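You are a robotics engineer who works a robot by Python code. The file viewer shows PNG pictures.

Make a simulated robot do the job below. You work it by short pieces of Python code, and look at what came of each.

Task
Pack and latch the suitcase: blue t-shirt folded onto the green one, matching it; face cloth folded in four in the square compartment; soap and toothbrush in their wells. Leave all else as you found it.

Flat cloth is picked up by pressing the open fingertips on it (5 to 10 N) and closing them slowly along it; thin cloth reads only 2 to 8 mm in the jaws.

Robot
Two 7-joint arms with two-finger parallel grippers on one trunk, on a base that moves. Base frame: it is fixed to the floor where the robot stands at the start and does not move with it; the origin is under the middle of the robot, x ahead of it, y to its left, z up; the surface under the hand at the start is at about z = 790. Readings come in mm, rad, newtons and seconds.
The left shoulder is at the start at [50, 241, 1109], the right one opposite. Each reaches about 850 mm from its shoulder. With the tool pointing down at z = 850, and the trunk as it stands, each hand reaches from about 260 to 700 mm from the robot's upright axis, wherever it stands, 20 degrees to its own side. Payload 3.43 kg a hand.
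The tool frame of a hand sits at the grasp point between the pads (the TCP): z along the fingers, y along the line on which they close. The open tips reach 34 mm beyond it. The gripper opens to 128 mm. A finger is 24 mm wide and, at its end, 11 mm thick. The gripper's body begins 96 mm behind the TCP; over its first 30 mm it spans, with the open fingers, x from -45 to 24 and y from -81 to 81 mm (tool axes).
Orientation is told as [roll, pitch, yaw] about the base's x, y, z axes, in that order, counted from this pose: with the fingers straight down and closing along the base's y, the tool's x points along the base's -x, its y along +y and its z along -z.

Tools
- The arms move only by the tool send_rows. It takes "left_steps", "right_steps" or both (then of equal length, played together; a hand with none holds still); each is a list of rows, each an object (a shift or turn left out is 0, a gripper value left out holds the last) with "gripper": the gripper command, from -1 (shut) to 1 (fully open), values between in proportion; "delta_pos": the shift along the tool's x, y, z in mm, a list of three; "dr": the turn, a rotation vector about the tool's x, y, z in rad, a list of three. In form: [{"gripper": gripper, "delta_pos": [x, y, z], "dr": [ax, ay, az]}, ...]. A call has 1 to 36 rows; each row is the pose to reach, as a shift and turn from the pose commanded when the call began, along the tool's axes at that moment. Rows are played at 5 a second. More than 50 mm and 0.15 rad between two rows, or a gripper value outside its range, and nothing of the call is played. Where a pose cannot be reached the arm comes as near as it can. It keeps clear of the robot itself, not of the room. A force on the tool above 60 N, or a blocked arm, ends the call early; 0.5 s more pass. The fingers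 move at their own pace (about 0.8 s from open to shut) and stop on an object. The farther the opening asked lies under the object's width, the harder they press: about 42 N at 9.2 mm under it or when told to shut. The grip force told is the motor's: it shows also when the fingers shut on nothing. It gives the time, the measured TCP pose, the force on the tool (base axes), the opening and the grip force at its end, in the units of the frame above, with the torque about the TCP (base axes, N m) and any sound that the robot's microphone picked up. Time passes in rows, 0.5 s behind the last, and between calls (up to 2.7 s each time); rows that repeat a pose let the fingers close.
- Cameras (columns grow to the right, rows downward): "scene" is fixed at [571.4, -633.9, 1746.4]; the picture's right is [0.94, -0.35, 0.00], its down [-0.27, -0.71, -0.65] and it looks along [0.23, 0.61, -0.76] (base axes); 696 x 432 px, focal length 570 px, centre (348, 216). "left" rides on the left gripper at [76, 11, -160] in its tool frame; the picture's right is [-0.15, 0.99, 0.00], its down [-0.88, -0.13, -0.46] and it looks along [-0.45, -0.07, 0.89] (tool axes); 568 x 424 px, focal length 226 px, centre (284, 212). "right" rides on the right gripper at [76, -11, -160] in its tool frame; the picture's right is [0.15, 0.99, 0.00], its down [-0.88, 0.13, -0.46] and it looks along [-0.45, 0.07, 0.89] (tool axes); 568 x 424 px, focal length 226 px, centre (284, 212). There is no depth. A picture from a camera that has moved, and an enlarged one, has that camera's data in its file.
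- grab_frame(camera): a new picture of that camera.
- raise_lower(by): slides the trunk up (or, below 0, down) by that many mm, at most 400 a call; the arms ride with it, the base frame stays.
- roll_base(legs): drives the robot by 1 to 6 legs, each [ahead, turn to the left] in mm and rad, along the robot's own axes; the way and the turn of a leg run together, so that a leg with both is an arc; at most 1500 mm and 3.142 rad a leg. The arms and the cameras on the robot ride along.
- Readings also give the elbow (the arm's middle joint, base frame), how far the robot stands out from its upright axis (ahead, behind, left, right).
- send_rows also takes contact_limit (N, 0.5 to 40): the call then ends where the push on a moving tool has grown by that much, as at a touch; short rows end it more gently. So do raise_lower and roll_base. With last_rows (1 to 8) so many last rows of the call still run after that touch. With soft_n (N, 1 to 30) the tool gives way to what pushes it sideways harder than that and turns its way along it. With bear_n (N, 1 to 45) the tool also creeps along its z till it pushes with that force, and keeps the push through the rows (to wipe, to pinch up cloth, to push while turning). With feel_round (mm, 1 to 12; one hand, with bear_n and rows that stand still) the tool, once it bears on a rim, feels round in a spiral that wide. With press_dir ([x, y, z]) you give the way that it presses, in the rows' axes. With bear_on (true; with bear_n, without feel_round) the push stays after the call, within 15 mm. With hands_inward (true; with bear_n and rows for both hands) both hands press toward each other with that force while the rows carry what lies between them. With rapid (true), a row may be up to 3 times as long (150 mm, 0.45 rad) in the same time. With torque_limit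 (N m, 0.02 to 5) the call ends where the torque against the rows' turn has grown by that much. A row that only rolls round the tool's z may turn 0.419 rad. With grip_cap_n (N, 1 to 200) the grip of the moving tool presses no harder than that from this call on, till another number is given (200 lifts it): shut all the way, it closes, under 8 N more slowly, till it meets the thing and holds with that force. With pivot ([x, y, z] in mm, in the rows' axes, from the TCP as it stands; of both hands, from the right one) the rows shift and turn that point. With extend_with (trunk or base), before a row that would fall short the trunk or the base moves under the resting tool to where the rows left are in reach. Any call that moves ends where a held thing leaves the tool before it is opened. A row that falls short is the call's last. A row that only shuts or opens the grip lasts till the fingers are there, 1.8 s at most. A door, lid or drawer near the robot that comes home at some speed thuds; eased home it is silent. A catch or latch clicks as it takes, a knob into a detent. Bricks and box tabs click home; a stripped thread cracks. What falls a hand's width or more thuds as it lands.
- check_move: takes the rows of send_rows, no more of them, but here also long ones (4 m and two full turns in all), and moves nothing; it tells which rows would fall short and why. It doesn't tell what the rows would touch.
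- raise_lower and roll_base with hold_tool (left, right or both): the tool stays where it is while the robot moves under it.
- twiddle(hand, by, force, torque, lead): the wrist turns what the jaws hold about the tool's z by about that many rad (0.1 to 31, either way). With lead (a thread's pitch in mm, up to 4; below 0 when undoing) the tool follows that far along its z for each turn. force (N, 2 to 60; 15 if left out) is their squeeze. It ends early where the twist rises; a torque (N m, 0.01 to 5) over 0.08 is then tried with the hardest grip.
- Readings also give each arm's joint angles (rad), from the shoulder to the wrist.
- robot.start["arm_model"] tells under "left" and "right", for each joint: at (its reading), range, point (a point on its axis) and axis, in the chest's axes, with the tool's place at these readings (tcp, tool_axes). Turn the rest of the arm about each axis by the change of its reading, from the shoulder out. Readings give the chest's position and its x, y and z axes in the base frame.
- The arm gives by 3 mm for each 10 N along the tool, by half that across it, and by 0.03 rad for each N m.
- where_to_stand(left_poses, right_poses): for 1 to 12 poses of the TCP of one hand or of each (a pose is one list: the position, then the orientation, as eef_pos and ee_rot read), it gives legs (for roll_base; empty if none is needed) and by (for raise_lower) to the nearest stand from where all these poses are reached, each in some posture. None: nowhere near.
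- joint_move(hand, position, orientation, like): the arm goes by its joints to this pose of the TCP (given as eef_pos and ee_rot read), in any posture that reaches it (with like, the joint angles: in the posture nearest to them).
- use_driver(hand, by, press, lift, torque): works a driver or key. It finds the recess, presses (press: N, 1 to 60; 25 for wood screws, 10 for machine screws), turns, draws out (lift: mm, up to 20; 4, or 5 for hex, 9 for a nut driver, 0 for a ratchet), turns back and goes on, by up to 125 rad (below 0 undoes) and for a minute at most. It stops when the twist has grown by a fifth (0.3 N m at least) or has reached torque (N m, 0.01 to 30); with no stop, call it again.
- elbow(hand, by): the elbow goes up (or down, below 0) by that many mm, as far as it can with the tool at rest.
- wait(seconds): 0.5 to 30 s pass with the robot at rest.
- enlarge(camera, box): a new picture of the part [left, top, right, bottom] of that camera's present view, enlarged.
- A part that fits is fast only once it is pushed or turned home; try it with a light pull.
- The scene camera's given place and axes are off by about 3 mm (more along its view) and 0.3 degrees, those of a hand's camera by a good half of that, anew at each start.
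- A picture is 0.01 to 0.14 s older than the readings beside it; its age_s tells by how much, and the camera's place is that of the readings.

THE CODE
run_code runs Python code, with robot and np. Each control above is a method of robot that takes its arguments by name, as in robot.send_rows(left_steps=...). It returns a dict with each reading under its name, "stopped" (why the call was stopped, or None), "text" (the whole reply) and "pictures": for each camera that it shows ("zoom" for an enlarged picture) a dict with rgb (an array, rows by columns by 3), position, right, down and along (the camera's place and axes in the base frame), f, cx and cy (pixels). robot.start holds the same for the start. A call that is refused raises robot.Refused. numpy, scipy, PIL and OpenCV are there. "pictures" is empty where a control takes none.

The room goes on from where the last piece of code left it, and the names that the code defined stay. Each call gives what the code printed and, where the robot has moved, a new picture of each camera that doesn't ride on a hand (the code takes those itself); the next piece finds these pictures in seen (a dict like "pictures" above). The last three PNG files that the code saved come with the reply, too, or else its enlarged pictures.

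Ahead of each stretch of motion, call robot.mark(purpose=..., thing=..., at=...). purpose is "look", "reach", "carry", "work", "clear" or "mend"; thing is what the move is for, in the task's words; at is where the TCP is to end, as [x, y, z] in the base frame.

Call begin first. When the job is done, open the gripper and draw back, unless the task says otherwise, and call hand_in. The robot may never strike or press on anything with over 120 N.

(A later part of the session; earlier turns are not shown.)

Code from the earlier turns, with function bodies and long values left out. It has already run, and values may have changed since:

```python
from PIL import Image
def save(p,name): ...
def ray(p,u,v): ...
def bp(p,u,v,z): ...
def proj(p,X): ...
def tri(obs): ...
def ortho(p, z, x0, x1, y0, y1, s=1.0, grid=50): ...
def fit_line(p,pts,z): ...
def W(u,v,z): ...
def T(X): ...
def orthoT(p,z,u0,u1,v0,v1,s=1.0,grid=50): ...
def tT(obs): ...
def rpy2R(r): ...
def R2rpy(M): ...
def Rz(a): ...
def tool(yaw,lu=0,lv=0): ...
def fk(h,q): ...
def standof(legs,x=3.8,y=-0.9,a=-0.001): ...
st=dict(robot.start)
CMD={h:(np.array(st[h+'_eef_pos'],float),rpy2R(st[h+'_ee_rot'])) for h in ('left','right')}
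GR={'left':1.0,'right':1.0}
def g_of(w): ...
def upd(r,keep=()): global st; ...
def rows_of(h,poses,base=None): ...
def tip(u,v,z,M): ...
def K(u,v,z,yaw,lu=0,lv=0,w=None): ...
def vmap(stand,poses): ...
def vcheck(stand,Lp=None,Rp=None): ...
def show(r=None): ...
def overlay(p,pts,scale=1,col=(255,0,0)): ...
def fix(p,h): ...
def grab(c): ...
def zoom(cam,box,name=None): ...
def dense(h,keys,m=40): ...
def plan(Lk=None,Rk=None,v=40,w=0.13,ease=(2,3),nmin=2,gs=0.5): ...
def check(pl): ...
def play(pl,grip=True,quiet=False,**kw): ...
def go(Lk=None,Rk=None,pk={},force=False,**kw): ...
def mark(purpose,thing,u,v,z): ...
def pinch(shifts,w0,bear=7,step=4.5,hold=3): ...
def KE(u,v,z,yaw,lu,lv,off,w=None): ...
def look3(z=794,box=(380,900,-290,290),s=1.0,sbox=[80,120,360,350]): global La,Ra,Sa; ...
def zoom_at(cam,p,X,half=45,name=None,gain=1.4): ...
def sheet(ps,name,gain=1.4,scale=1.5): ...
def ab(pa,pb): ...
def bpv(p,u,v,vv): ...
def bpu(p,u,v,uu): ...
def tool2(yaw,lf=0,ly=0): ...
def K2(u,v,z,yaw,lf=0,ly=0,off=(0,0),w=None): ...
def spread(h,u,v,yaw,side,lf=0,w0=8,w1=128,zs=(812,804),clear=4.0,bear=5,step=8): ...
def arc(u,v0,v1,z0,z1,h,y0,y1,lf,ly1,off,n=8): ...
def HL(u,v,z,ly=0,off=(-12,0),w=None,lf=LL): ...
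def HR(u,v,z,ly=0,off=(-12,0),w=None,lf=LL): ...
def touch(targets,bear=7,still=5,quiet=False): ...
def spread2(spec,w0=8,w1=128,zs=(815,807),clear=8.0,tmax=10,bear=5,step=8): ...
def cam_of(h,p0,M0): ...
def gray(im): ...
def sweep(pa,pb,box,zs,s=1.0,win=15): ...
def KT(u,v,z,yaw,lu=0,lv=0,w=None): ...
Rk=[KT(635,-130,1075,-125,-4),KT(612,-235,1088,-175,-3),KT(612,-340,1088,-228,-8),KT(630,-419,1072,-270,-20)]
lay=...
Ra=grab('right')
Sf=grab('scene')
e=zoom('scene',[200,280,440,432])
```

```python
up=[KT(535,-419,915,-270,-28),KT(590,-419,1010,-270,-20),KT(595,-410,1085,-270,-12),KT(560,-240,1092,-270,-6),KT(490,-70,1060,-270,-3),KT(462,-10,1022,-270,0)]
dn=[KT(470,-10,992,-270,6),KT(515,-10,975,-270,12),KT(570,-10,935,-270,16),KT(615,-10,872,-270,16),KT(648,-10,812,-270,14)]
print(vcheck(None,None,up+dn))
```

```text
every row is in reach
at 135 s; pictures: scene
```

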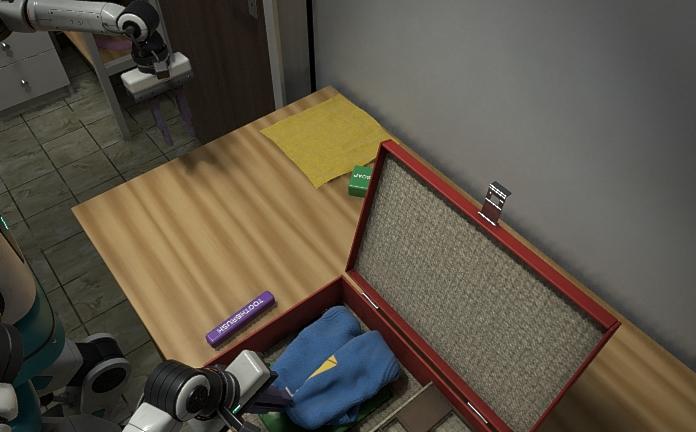

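```python
mark('mend','blue t-shirt',462,-10,1056)
go(None,up,pk=dict(v=30,w=0.1,ease=(2,3)))
Ra=grab('right'); Sf=grab('scene')
e=zoom_at('scene',Sf,W(462,-10,920),70); sheet([e,Ra],'z1.png',1.5,1.5)
Sg2=zoom('scene',[230,305,410,432]); Image.fromarray(orthoT(Sg2,806,420,740,-600,-280,2,25)).save('o.png')
```

```text
27 rows; every row is in reach
t 141.0 stopped None base [138.3  -3.1] 0.3 chest z 1109.3
  left tip [650.  190.1 902.6] z [0.01, -0.14, -0.99] y [-1.0, -0.0, -0.0] w 40.2 gf 0.0 F [1.3 1.3 0.1] elb [ 425.2  428.  1168.9] q [1.83, 0.72, -1.76, 1.55, -1.28, 1.46, -0.78]
  right tip [ 463.2  -10.1 1019.6] z [0.0, -0.0, -1.0] y [-1.0, -0.0, 0.0] w 5.2 gf 6.2 F [ 0.4 -0.3  0.1] elb [ 391.5 -296.1 1340. ] q [2.44, 0.23, -1.88, 1.83, -0.75, 1.36, 2.94]
at 143 s; pictures: scene, z1.png, o.png
```

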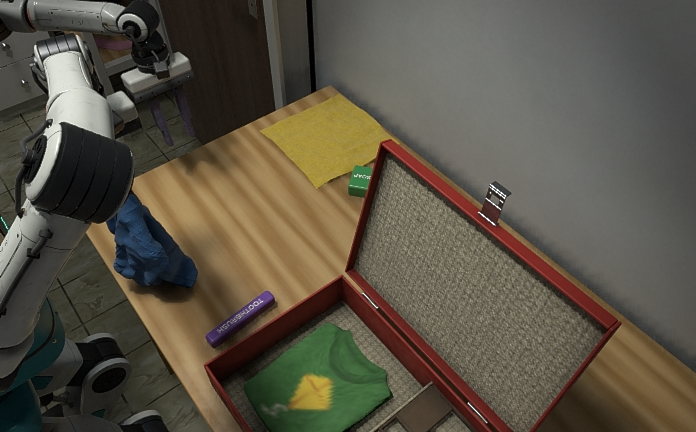

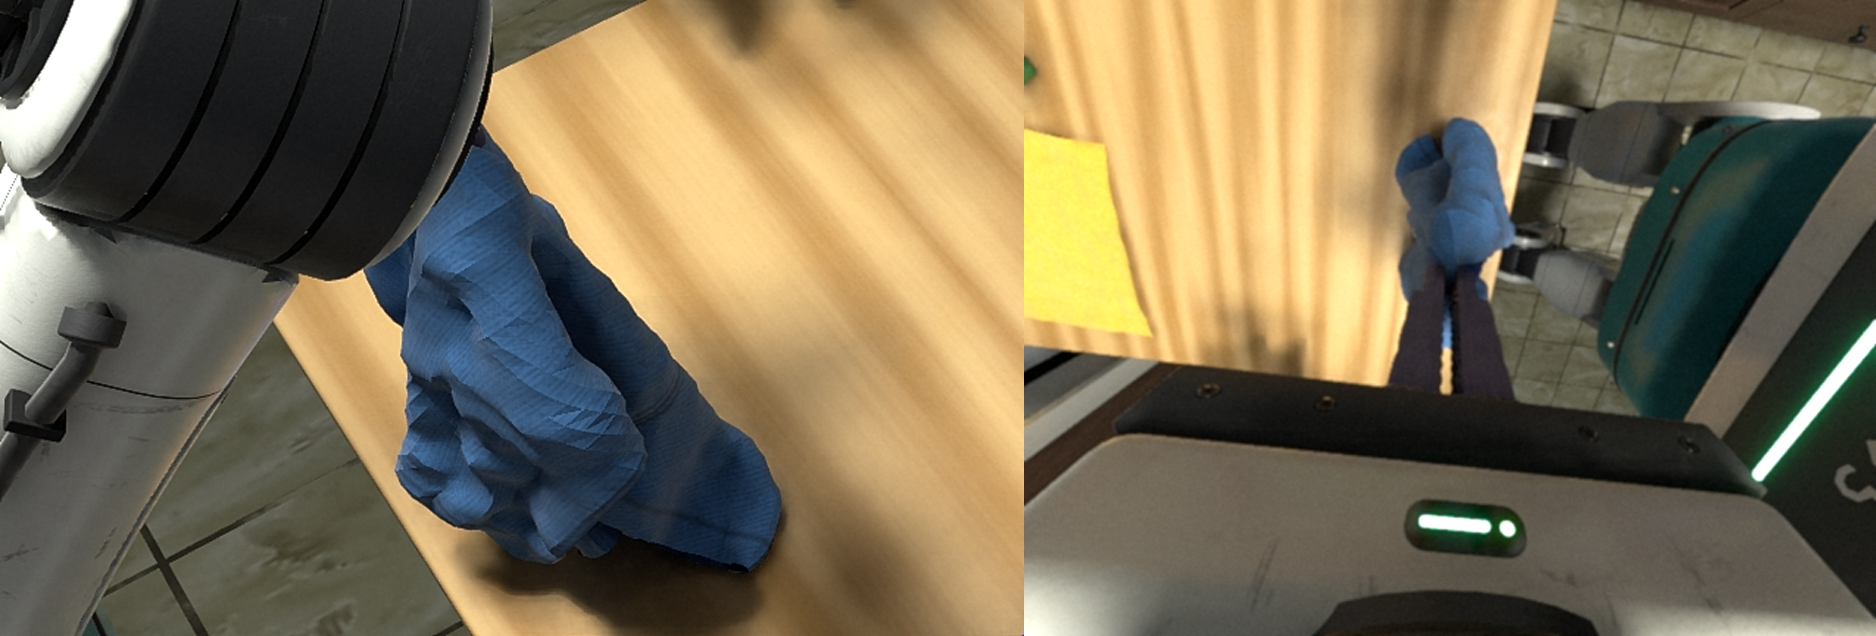

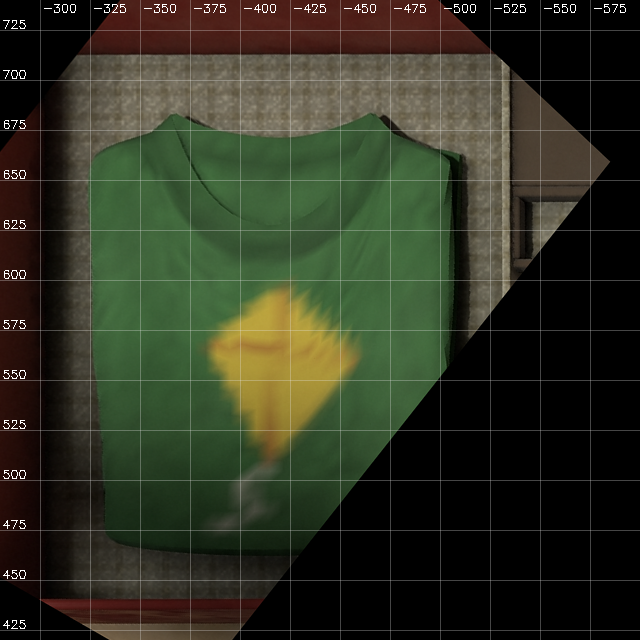

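```python
dn=[KT(475,-10,992,-268,5),KT(525,-10,975,-270,12),KT(582,-10,935,-270,15),KT(630,-10,872,-270,13),KT(668,-10,812,-270,9)]
mark('mend','blue t-shirt',672,-10,846)
go(None,dn,pk=dict(v=18,w=0.08))
look3(z=805,box=(380,800,-200,200),s=1.4)
```

```text
20 rows; every row is in reach
t 146.8 stopped None base [138.3  -3.1] 0.3 chest z 1108.9
  left tip [650.  190.  902.7] z [0.01, -0.14, -0.99] y [-1.0, -0.0, -0.01] w 40.2 gf 0.0 F [0.7 1.1 0.7] elb [ 425.2  428.  1168.9] q [1.83, 0.72, -1.76, 1.55, -1.28, 1.46, -0.78]
  right tip [668.4 -10.7 809. ] z [-0.15, -0.0, -0.99] y [-0.99, -0.0, 0.15] w 5.2 gf 6.4 F [-0.7 -0.4  1.2] elb [ 494.4 -204.  1155. ] q [1.76, -0.07, -2.15, 0.86, -0.91, 1.38, 2.33]
at 147 s; pictures: scene, z1.png, o2.png, o3.png
```

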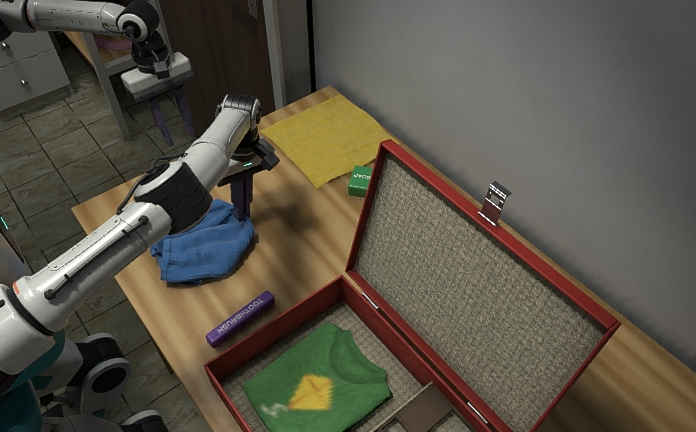

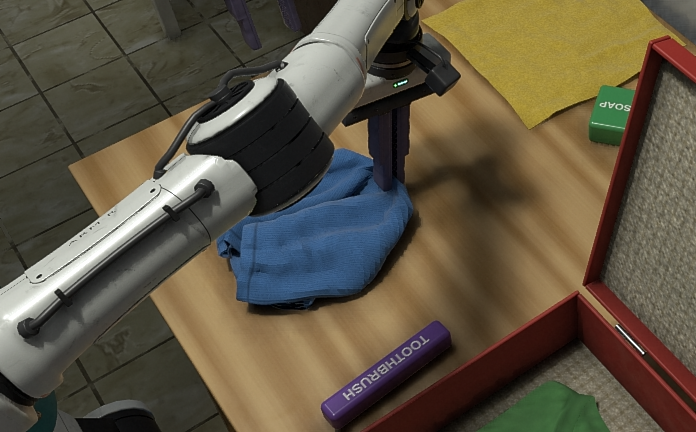

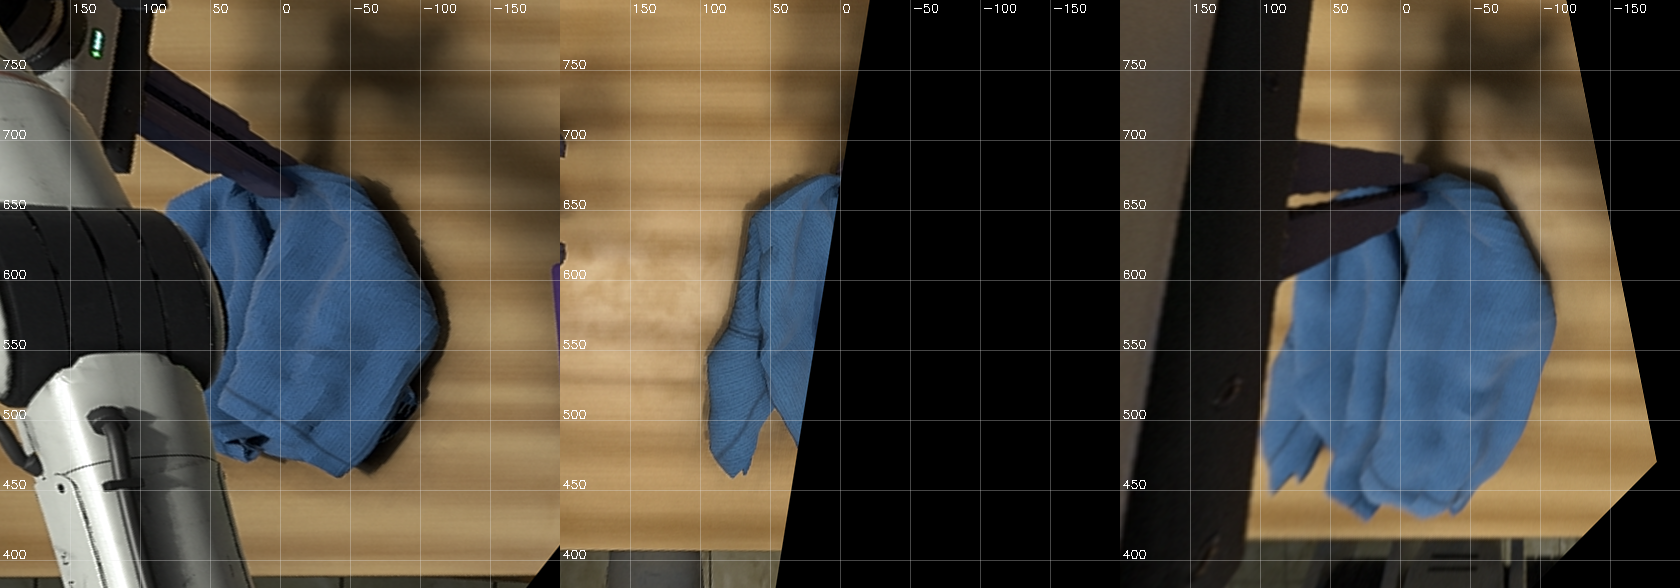

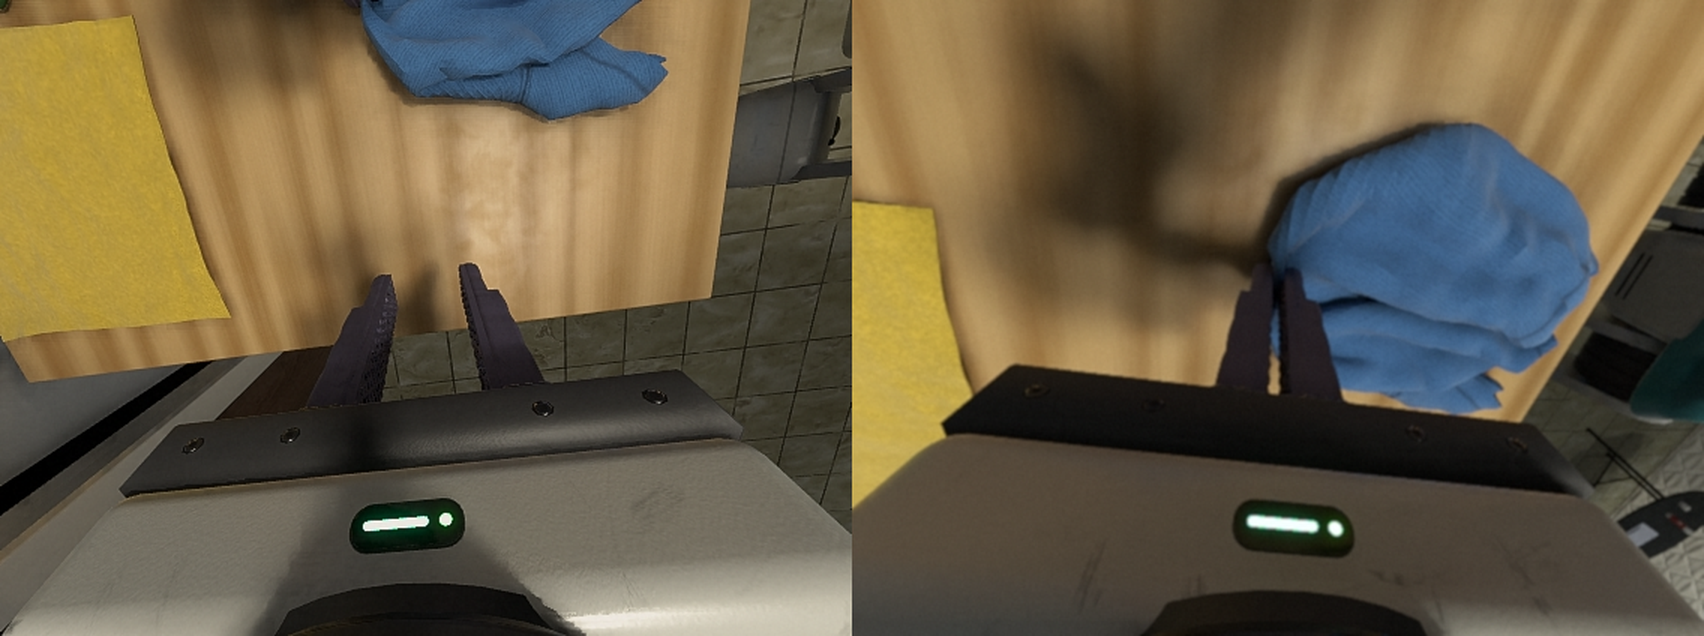

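```python
mark('mend','blue t-shirt',520,-110,950)
Rk=[KT(669,-10,813,-270,8,w=26),KT(665,-20,860,-266,5,w=32),KT(590,-90,905,-245,0,-3,w=36),KT(545,-110,915,-225,0,-5,w=36)]
Lk=[K2(645,186,903,90,8,0,w=40),K2(620,170,905,90,9,0,w=38),K2(560,140,910,90,11,0,w=36),K2(510,120,912,90,12,0,w=36)]
go(Lk,Rk,pk=dict(v=35,w=0.12,gs=0.2))
La,Ra=grab('left'),grab('right'); Sf=grab('scene')
a=zoom_at('left',La,W(550,0,810),110); b=zoom_at('right',Ra,W(550,0,810),110); sheet([a,b],'z1.png',1.3,1.6)
e=zoom_at('scene',Sf,W(550,0,810),56); sheet([e],'z2.png',1.5,2)
Image.fromarray(np.hstack([orthoT(p,820,420,720,-150,150,2.8,25) for p in (a,b)])).save('o2.png')
```

```text
13 rows; every row is in reach
t 150.1 stopped None base [138.3  -3.1] 0.3 chest z 1109.1
  left tip [509.7 119.7 909.4] z [0.0, -0.2, -0.98] y [-1.0, 0.0, -0.0] w 37.4 gf 0.1 F [ 0.9  1.2 -0.3] elb [ 398.3  455.5 1178. ] q [1.9, 0.84, -1.72, 2.12, -1.27, 1.34, -0.32]
  right tip [ 545.9 -110.7  912.8] z [-0.0, 0.08, -1.0] y [-0.71, -0.7, -0.06] w 36.0 gf 0.0 F [ 0.8 -0.9  1.5] elb [ 417.8 -394.7 1258. ] q [2.18, 0.56, -2.06, 1.93, -1.09, 1.21, 1.95]
at 150 s; pictures: scene, z1.png, z2.png, o2.png
```

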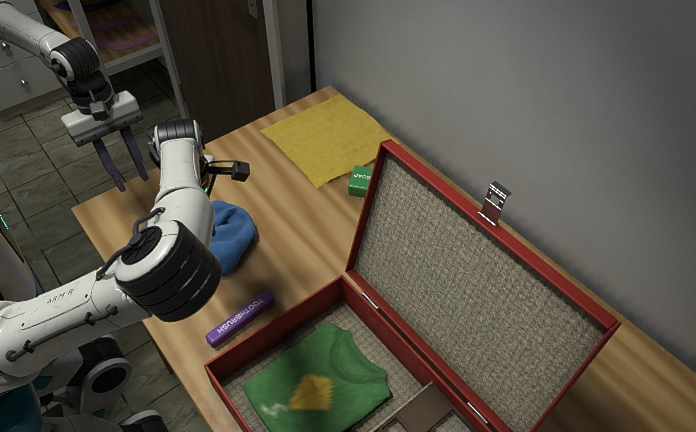

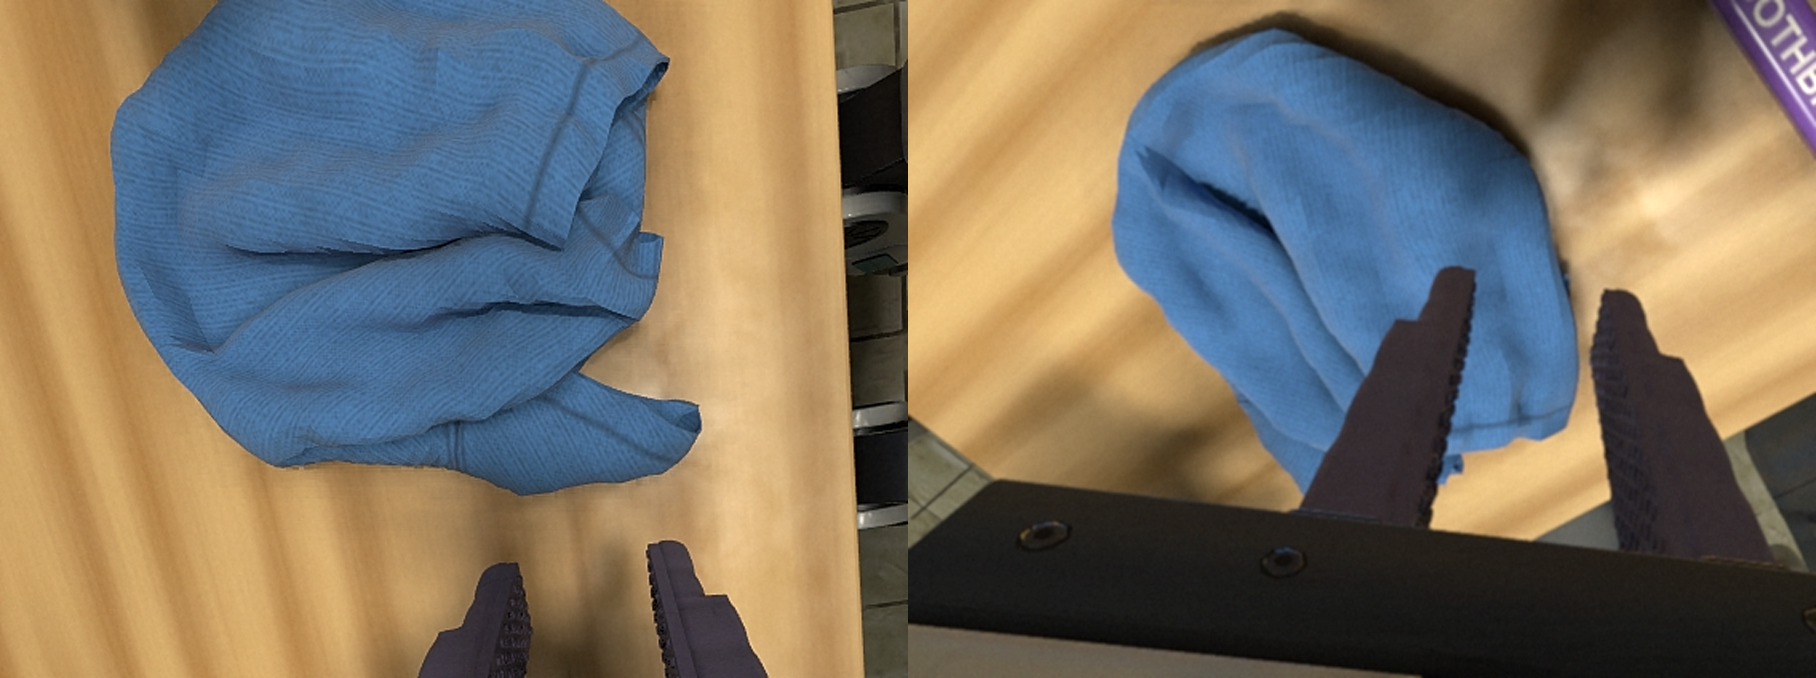

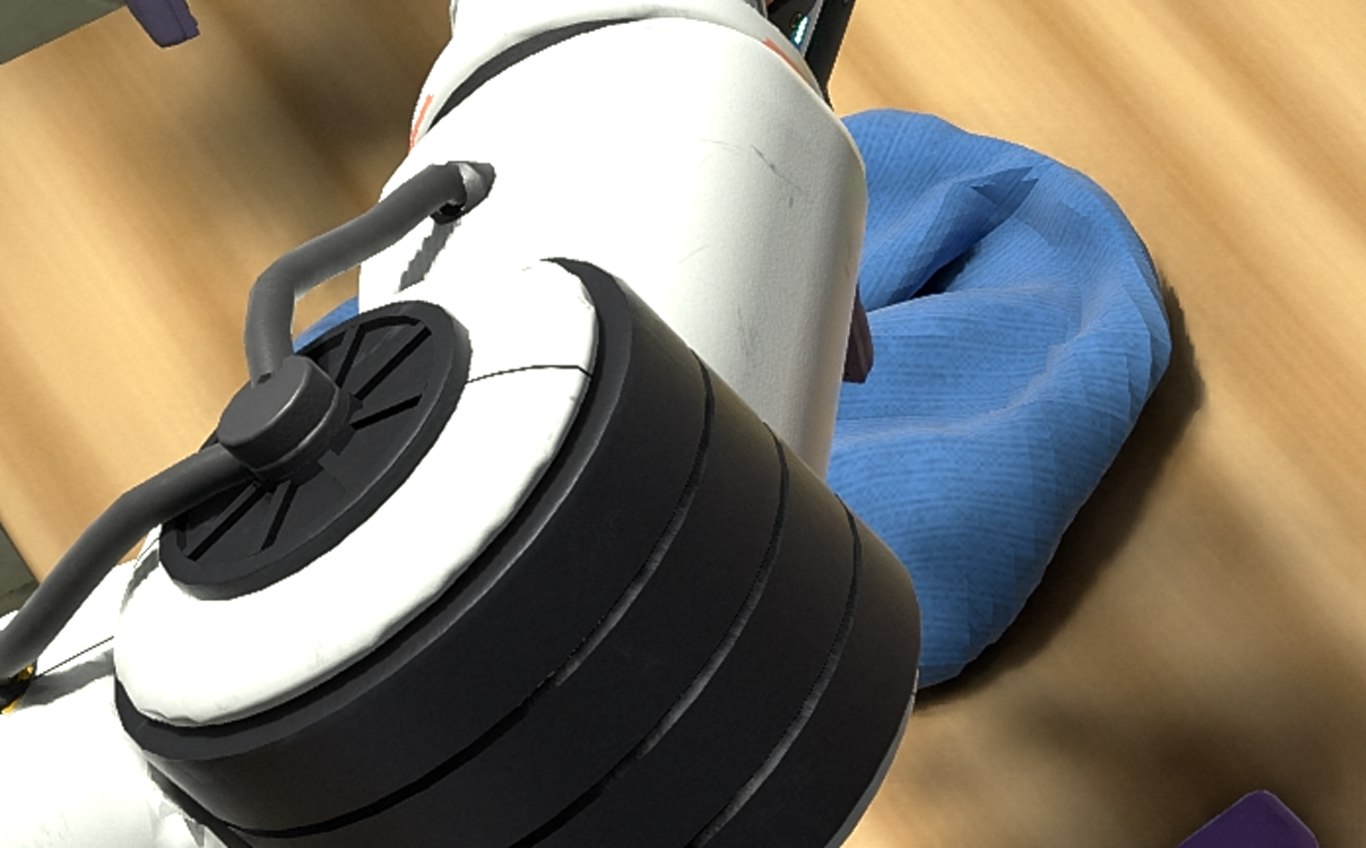

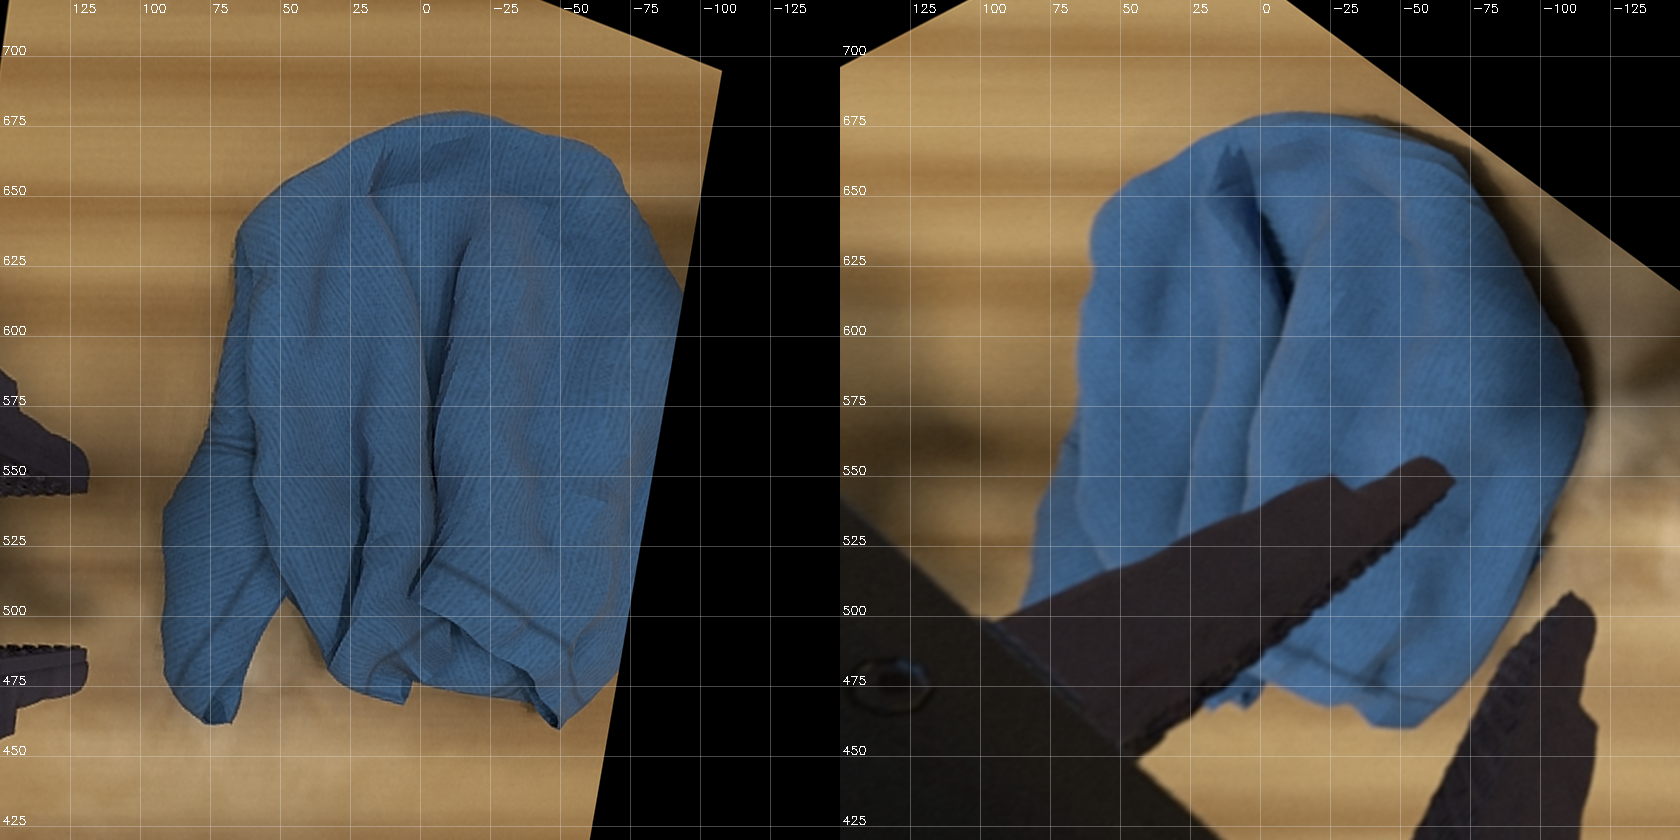

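```python
def hmap(pa,pb,box,zs,step=12,win=13,th=0.6):
    Hh,Sc=sweep(pa,pb,box,zs,s=1.0,win=win)
    us=np.arange(box[1],box[0],-1); vs=np.arange(box[3],box[2],-1)
    print('    ',' '.join('%4d'%v for v in vs[8:-4:step]))
    for i in range(8,len(us)-4,step): print('%4d'%us[i],' '.join(('%4d'%Hh[i,j]) if Sc[i,j]>th else '   .' for j in range(8,len(vs)-4,step)))
hmap(a,b,(445,690,-110,105),np.arange(790,870,1.5))
a2=zoom_at('left',La,W(490,10,820),62); b2=zoom_at('right',Ra,W(490,0,820),62); sheet([a2,b2],'z1.png',1.4,1.6)
```

```text
97   85   73   61   49   37   25   13    1  -11  -23  -35  -47  -59  -71  -83  -95
 682  830  829  827  869  869  869  869  811  818  818  817  811  850  853  856  859    .
 670  791  791  794  800  805  812  817  820  829  820  853  850  850  851  857  859    .
 658  791  796  799  806  814  815  818  857  853  808  869  869    .    .    .    .    .
 646  796  805  809  812  817  821  818  862  866  797    .    .  827  845    .  850    .
 634  794  869  811  812    .  821  818    .  809  793    .    .    .  845  853  847    .
 622  794  803  809  790  790  820  820    .    .  790  860  862    .  803  827  809    .
 610  796  802  790  790  790  821  820  821  823  790  862  830    .  806  830  823  815
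 598  869  802  811    .  841  821  793  821  824  824    .    .    .    .  836  829  812
 586  797  803  808    .    .    .  794  796  827  827    .    .    .  839    .  827  815
 574  796  802  800    .    .  820  799  868  830  830    .    .  847    .    .  826    .
 562  800    .    .  827  830    .  803  803  832    .    .    .    .    .    .    .    .
 550  865    .    .  827  830  829  805  805  833    .    .    .    .    .    .    .  797
 538  803  803    .    .  830  830    .    .    .    .    .    .    .    .    .    .    .
 526  805  805  841    .    .    .    .    .    .    .    .    .    .    .    .  796    .
 514  806    .    .    .    .    .    .    .    .    .    .    .    .  844    .  799    .
 502    .    .    .    .    .    .    .    .    .    .    .    .    .    .    .    .    .
 490    .    .    .    .    .    .    .    .    .    .    .    .    .    .    .    .    .
 478    .    .    .    .    .    .    .  841  833  818  823  814    .    .    .  802    .
 466    .    .    .    .    .    .    .  817  818  817  823  823  821  806  806  805    .
 454    .    .    .    .    .  790  793  808  796  797  796  803  820  812  812  811    .
at 150 s; pictures: z1.png
```

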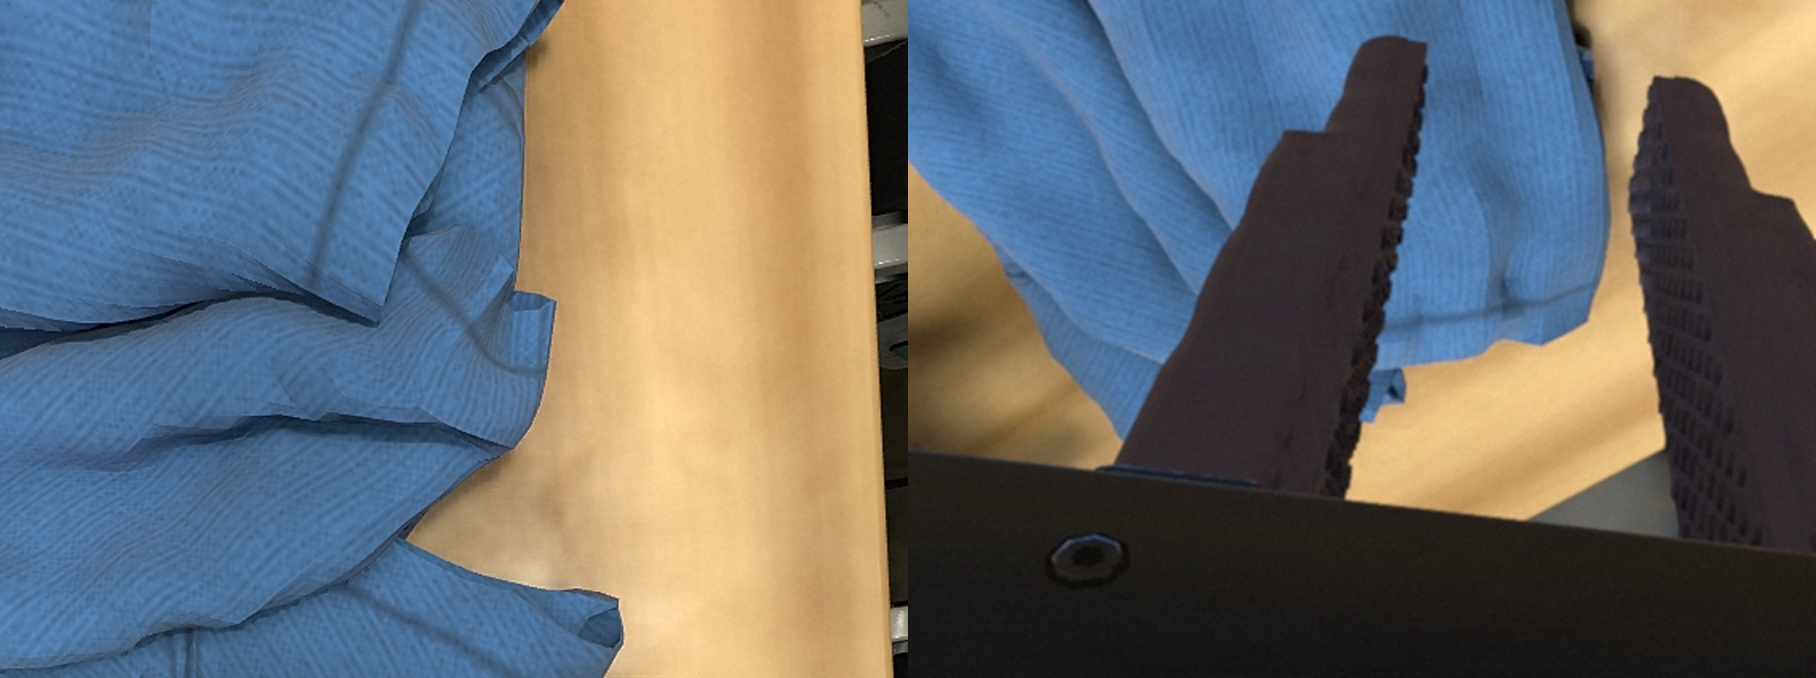

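```python
def t2(pa,xa,pb,xb,s=1.6,off=908): return tT([(pa,xa[0]/s,xa[1]/s),(pb,(xb[0]-off)/s,xb[1]/s)])
print('stitch kink',t2(a2,(385,82),b2,(1505,278)))
print('edge kink',t2(a2,(470,75),b2,(1503,340)))
print('corner',t2(a,(668,60),b2,(1588,320)),t2(a,(650,70),b2,(1545,345)))
print('left lobe end',t2(a2,(553,302),b2,(1403,370)), t2(a2,(545,370),b2,(1372,420)))
print([T(bp(a2,u/1.6,v/1.6,z)) for u,v,z in [(512,445,810),(380,322,835),(620,600,800)]])
```

```text
stitch kink (array([491.5, -42.8, 820.8]), [array([ 18.2, -17.8]), array([-15.1,  -8.8])])
edge kink (array([477.4, -35.8, 829.8]), [array([ 11.6, -10.9]), array([-8.8, -5.6])])
corner (array([458.5, -53. , 814. ]), [array([ 1.9, -1.8]), array([-2.3, -1.7])]) (array([466.4, -44.6, 828.6]), [array([ 2.6, -2.4]), array([-3.2, -2.2])])
left lobe end (array([469.4,   3.9, 809.2]), [array([-3.7,  2.7]), array([2.6, 1.7])]) (array([469.9,  17.6, 820.3]), [array([ 6.7, -5.1]), array([-4.9, -3. ])])
[array([480.6,  30.5, 810. ]), array([505.5,   8.2, 835. ]), array([458.9,  66.4, 800. ])]
at 150 s; pictures: none, as the robot has not moved
```

```python
mark('mend','blue t-shirt',476,-48,842)
go(None,[K2(490,-60,875,-188,0,0,w=56),K2(476,-48,845,-180,0,0,w=56),K2(476,-48,808,-180,0,0,w=56)],pk=dict(v=28,w=0.12),quiet=True)
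def shut(hs,n=None,step=10,hold=3):
    args={}
    n=max(int(np.ceil(st[h+'_gripper_width']/step)) for h in hs)
    for h in hs:
        w0=st[h+'_gripper_width']
        args[h+'_steps']=[{'gripper':g_of(w0*(1-i/n))} for i in range(1,n+1)]+[{'gripper':-1}]*hold; GR[h]=-1.0
    r=robot.send_rows(**args); upd(r,keep=CMD.keys()); show(r)
shut(['right'],step=8)
def look2(X,half=110,z=815,box=(400,760,-200,200),s=2.1,sh=70):
    global La,Ra,Sf,a,b,e
    La,Ra=grab('left'),grab('right'); Sf=grab('scene')
    a=zoom_at('left',La,W(*X),half); b=zoom_at('right',Ra,W(*X),half); sheet([a,b],'z1.png',1.3,1.6)
    e=zoom_at('scene',Sf,W(*X),sh); sheet([e],'z2.png',1.5,1.6)
    Image.fromarray(np.hstack([orthoT(p,z,*box,s,25) for p in (a,b)])).save('o2.png')
look2((500,-20,815))
```

```text
11 rows; every row is in reach
t 166.8 stopped None base [138.3  -3.2] 0.3 chest z 1109.1
  left tip [510.  120.  909.4] z [0.0, -0.2, -0.98] y [-1.0, 0.0, -0.0] w 37.4 gf 0.0 F [ 1.   0.8 -0.5] elb [ 398.3  455.5 1177. ] q [1.9, 0.84, -1.72, 2.12, -1.27, 1.34, -0.32]
  right tip [477.  -48.3 806.2] z [0.0, -0.0, -1.0] y [0.0, -1.0, 0.0] w 8.4 gf 5.3 F [-0.   0.6  0.9] elb [ 472.7 -311.5 1219. ] q [1.97, 0.28, -2.08, 2.05, -1.38, 1.06, 1.63]
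  > left_mean force: [0.65, 1.1, -0.43]
  > right_mean force: [-0.45, 0.33, 0.77]
at 167 s; pictures: scene, z1.png, z2.png, o2.png
```

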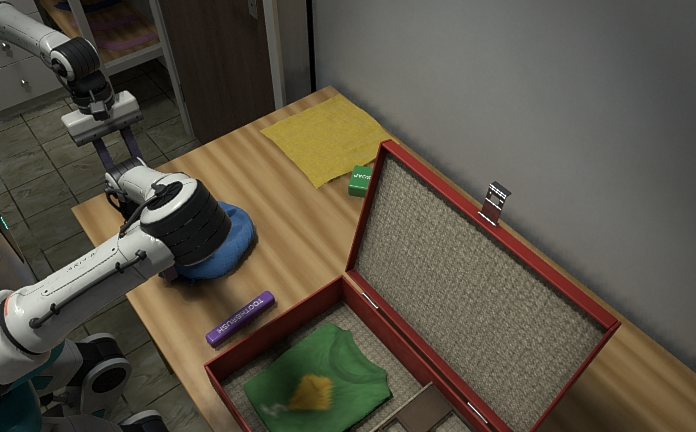

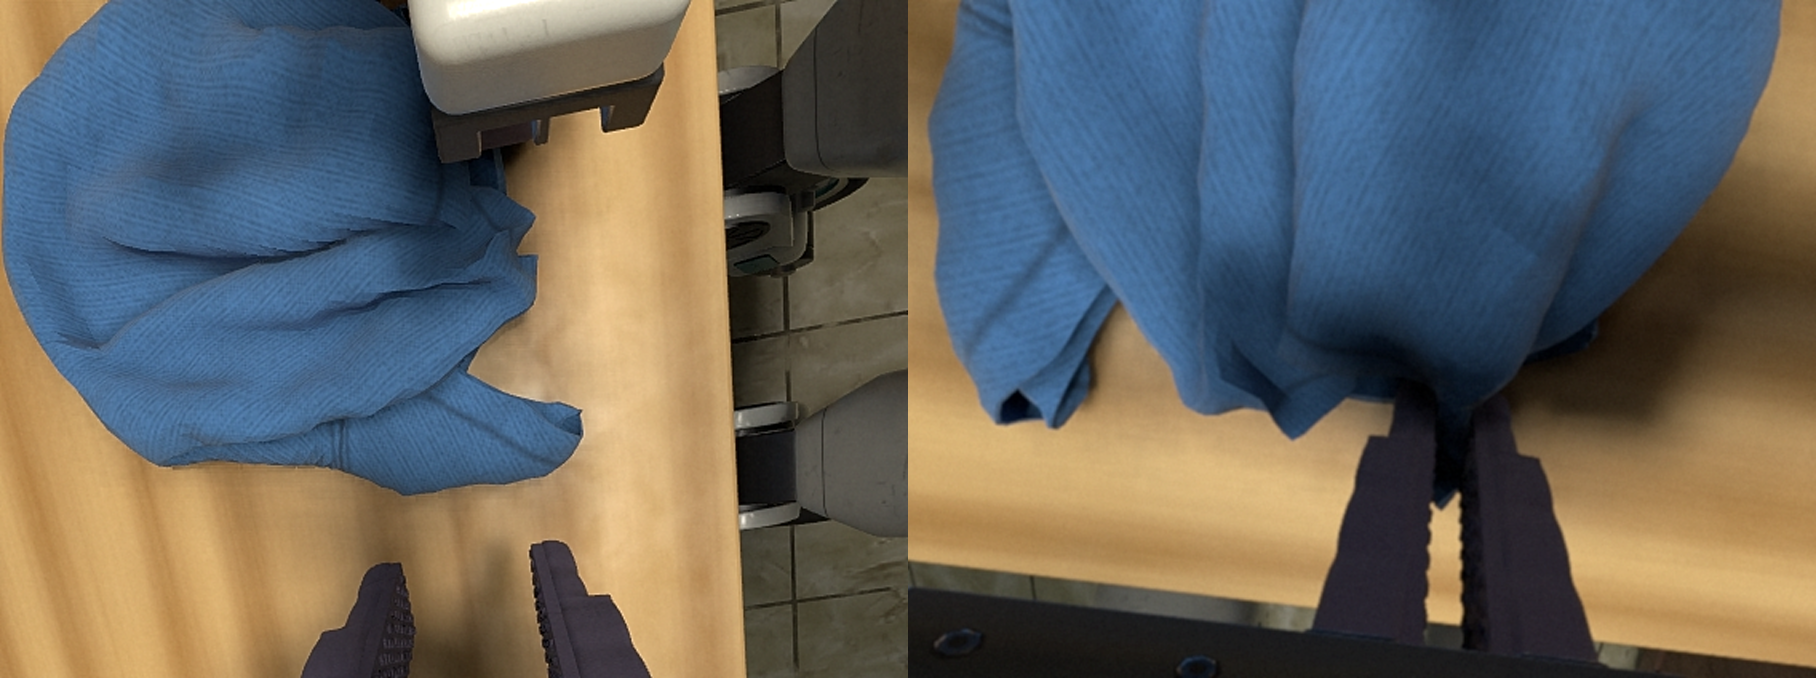

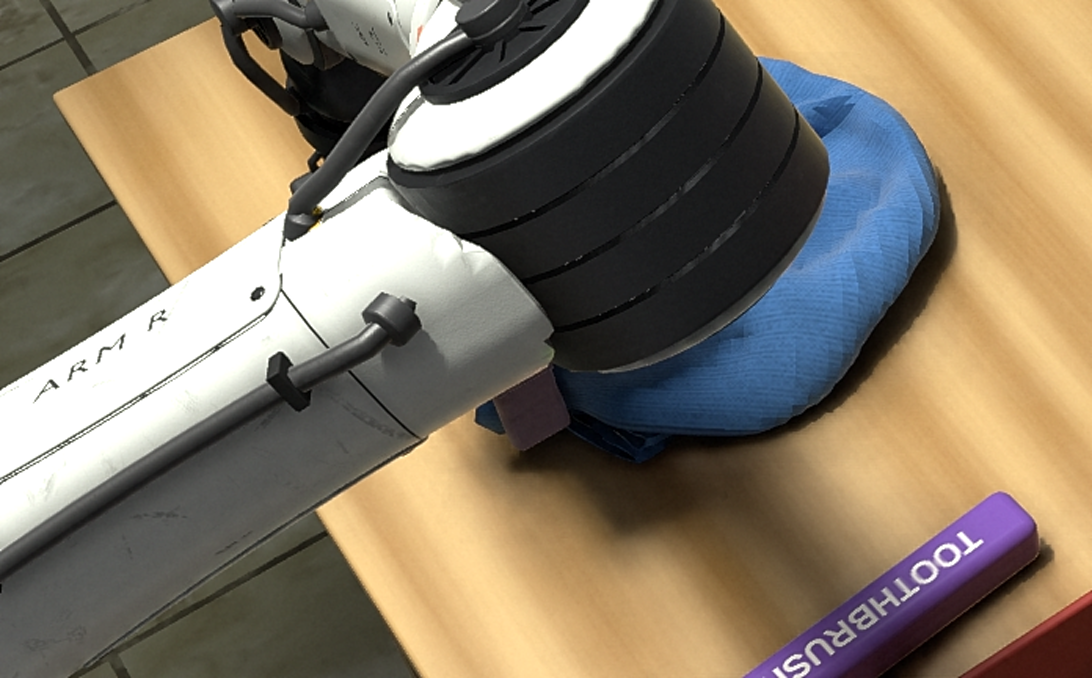

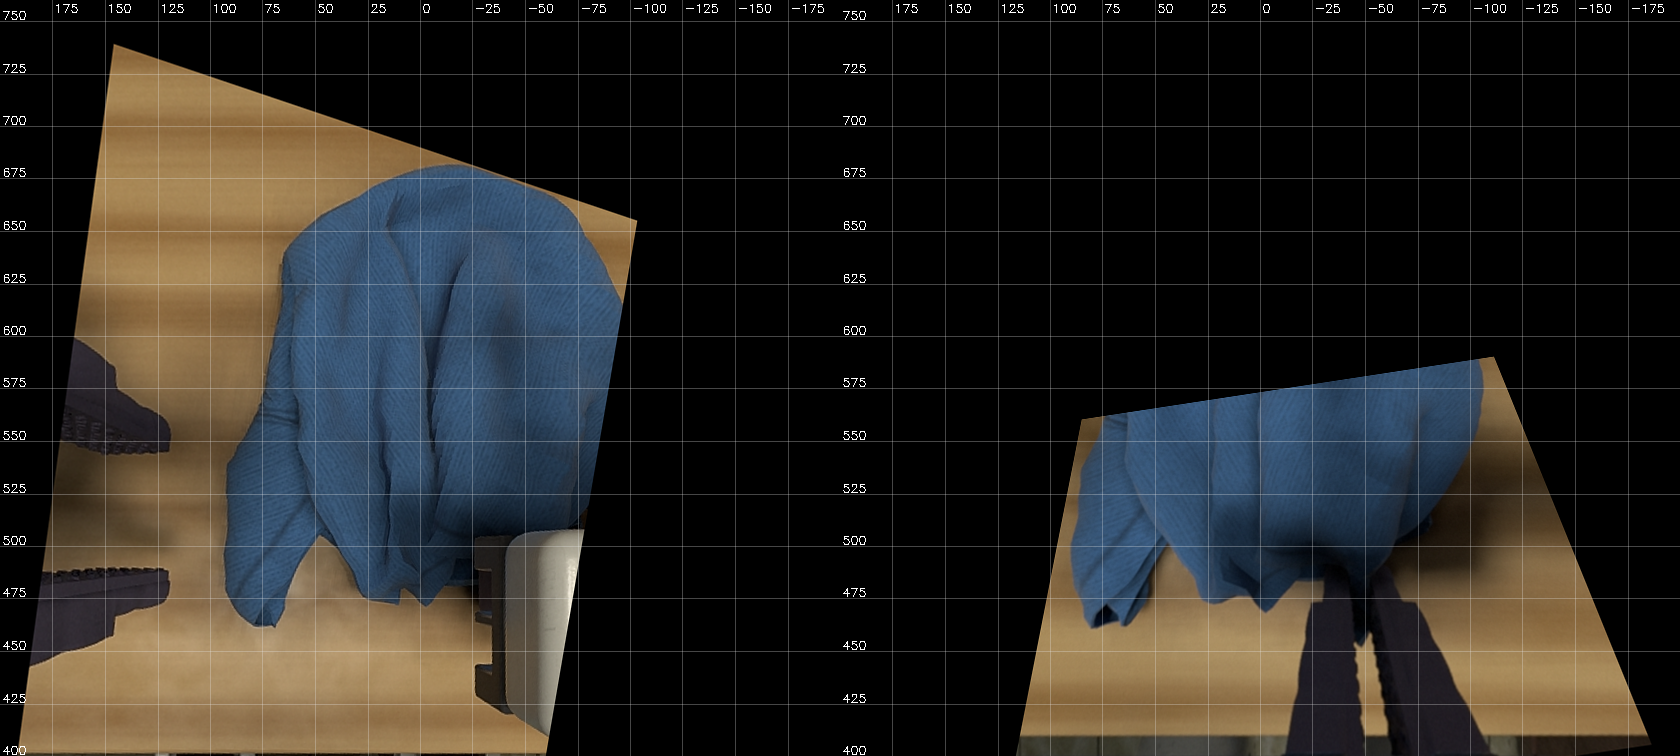

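```python
mark('mend','blue t-shirt',495,-120,895)
go([K2(505,100,905,110,9,0,w=44),K2(495,65,880,150,4,-4,w=50)],[K2(482,-70,838,-180,0,8),K2(495,-112,862,-180,0,20)],pk=dict(v=20,w=0.12))
look2((510,-20,815))
```

```text
12 rows; every row is in reach
t 169.7 stopped None base [138.3  -3.2] 0.3 chest z 1109.3
  left tip [495.5  64.4 877.1] z [0.03, -0.09, -1.0] y [-0.5, -0.86, 0.07] w 50.4 gf 0.0 F [ 0.8  0.7 -0.4] elb [ 446.4  382.4 1202. ] q [1.93, 0.55, -1.82, 2.11, -1.35, 1.27, 0.98]
  right tip [ 495.2 -111.8  859.2] z [0.0, 0.34, -0.94] y [-0.0, -0.94, -0.34] w 5.2 gf 37.8 F [ 0.4 -0.5  0.7] elb [ 385.3 -473.5 1189. ] q [2.0, 0.89, -2.05, 2.22, -1.3, 0.98, 1.19]
at 171 s; pictures: scene, z1.png, z2.png, o2.png
```

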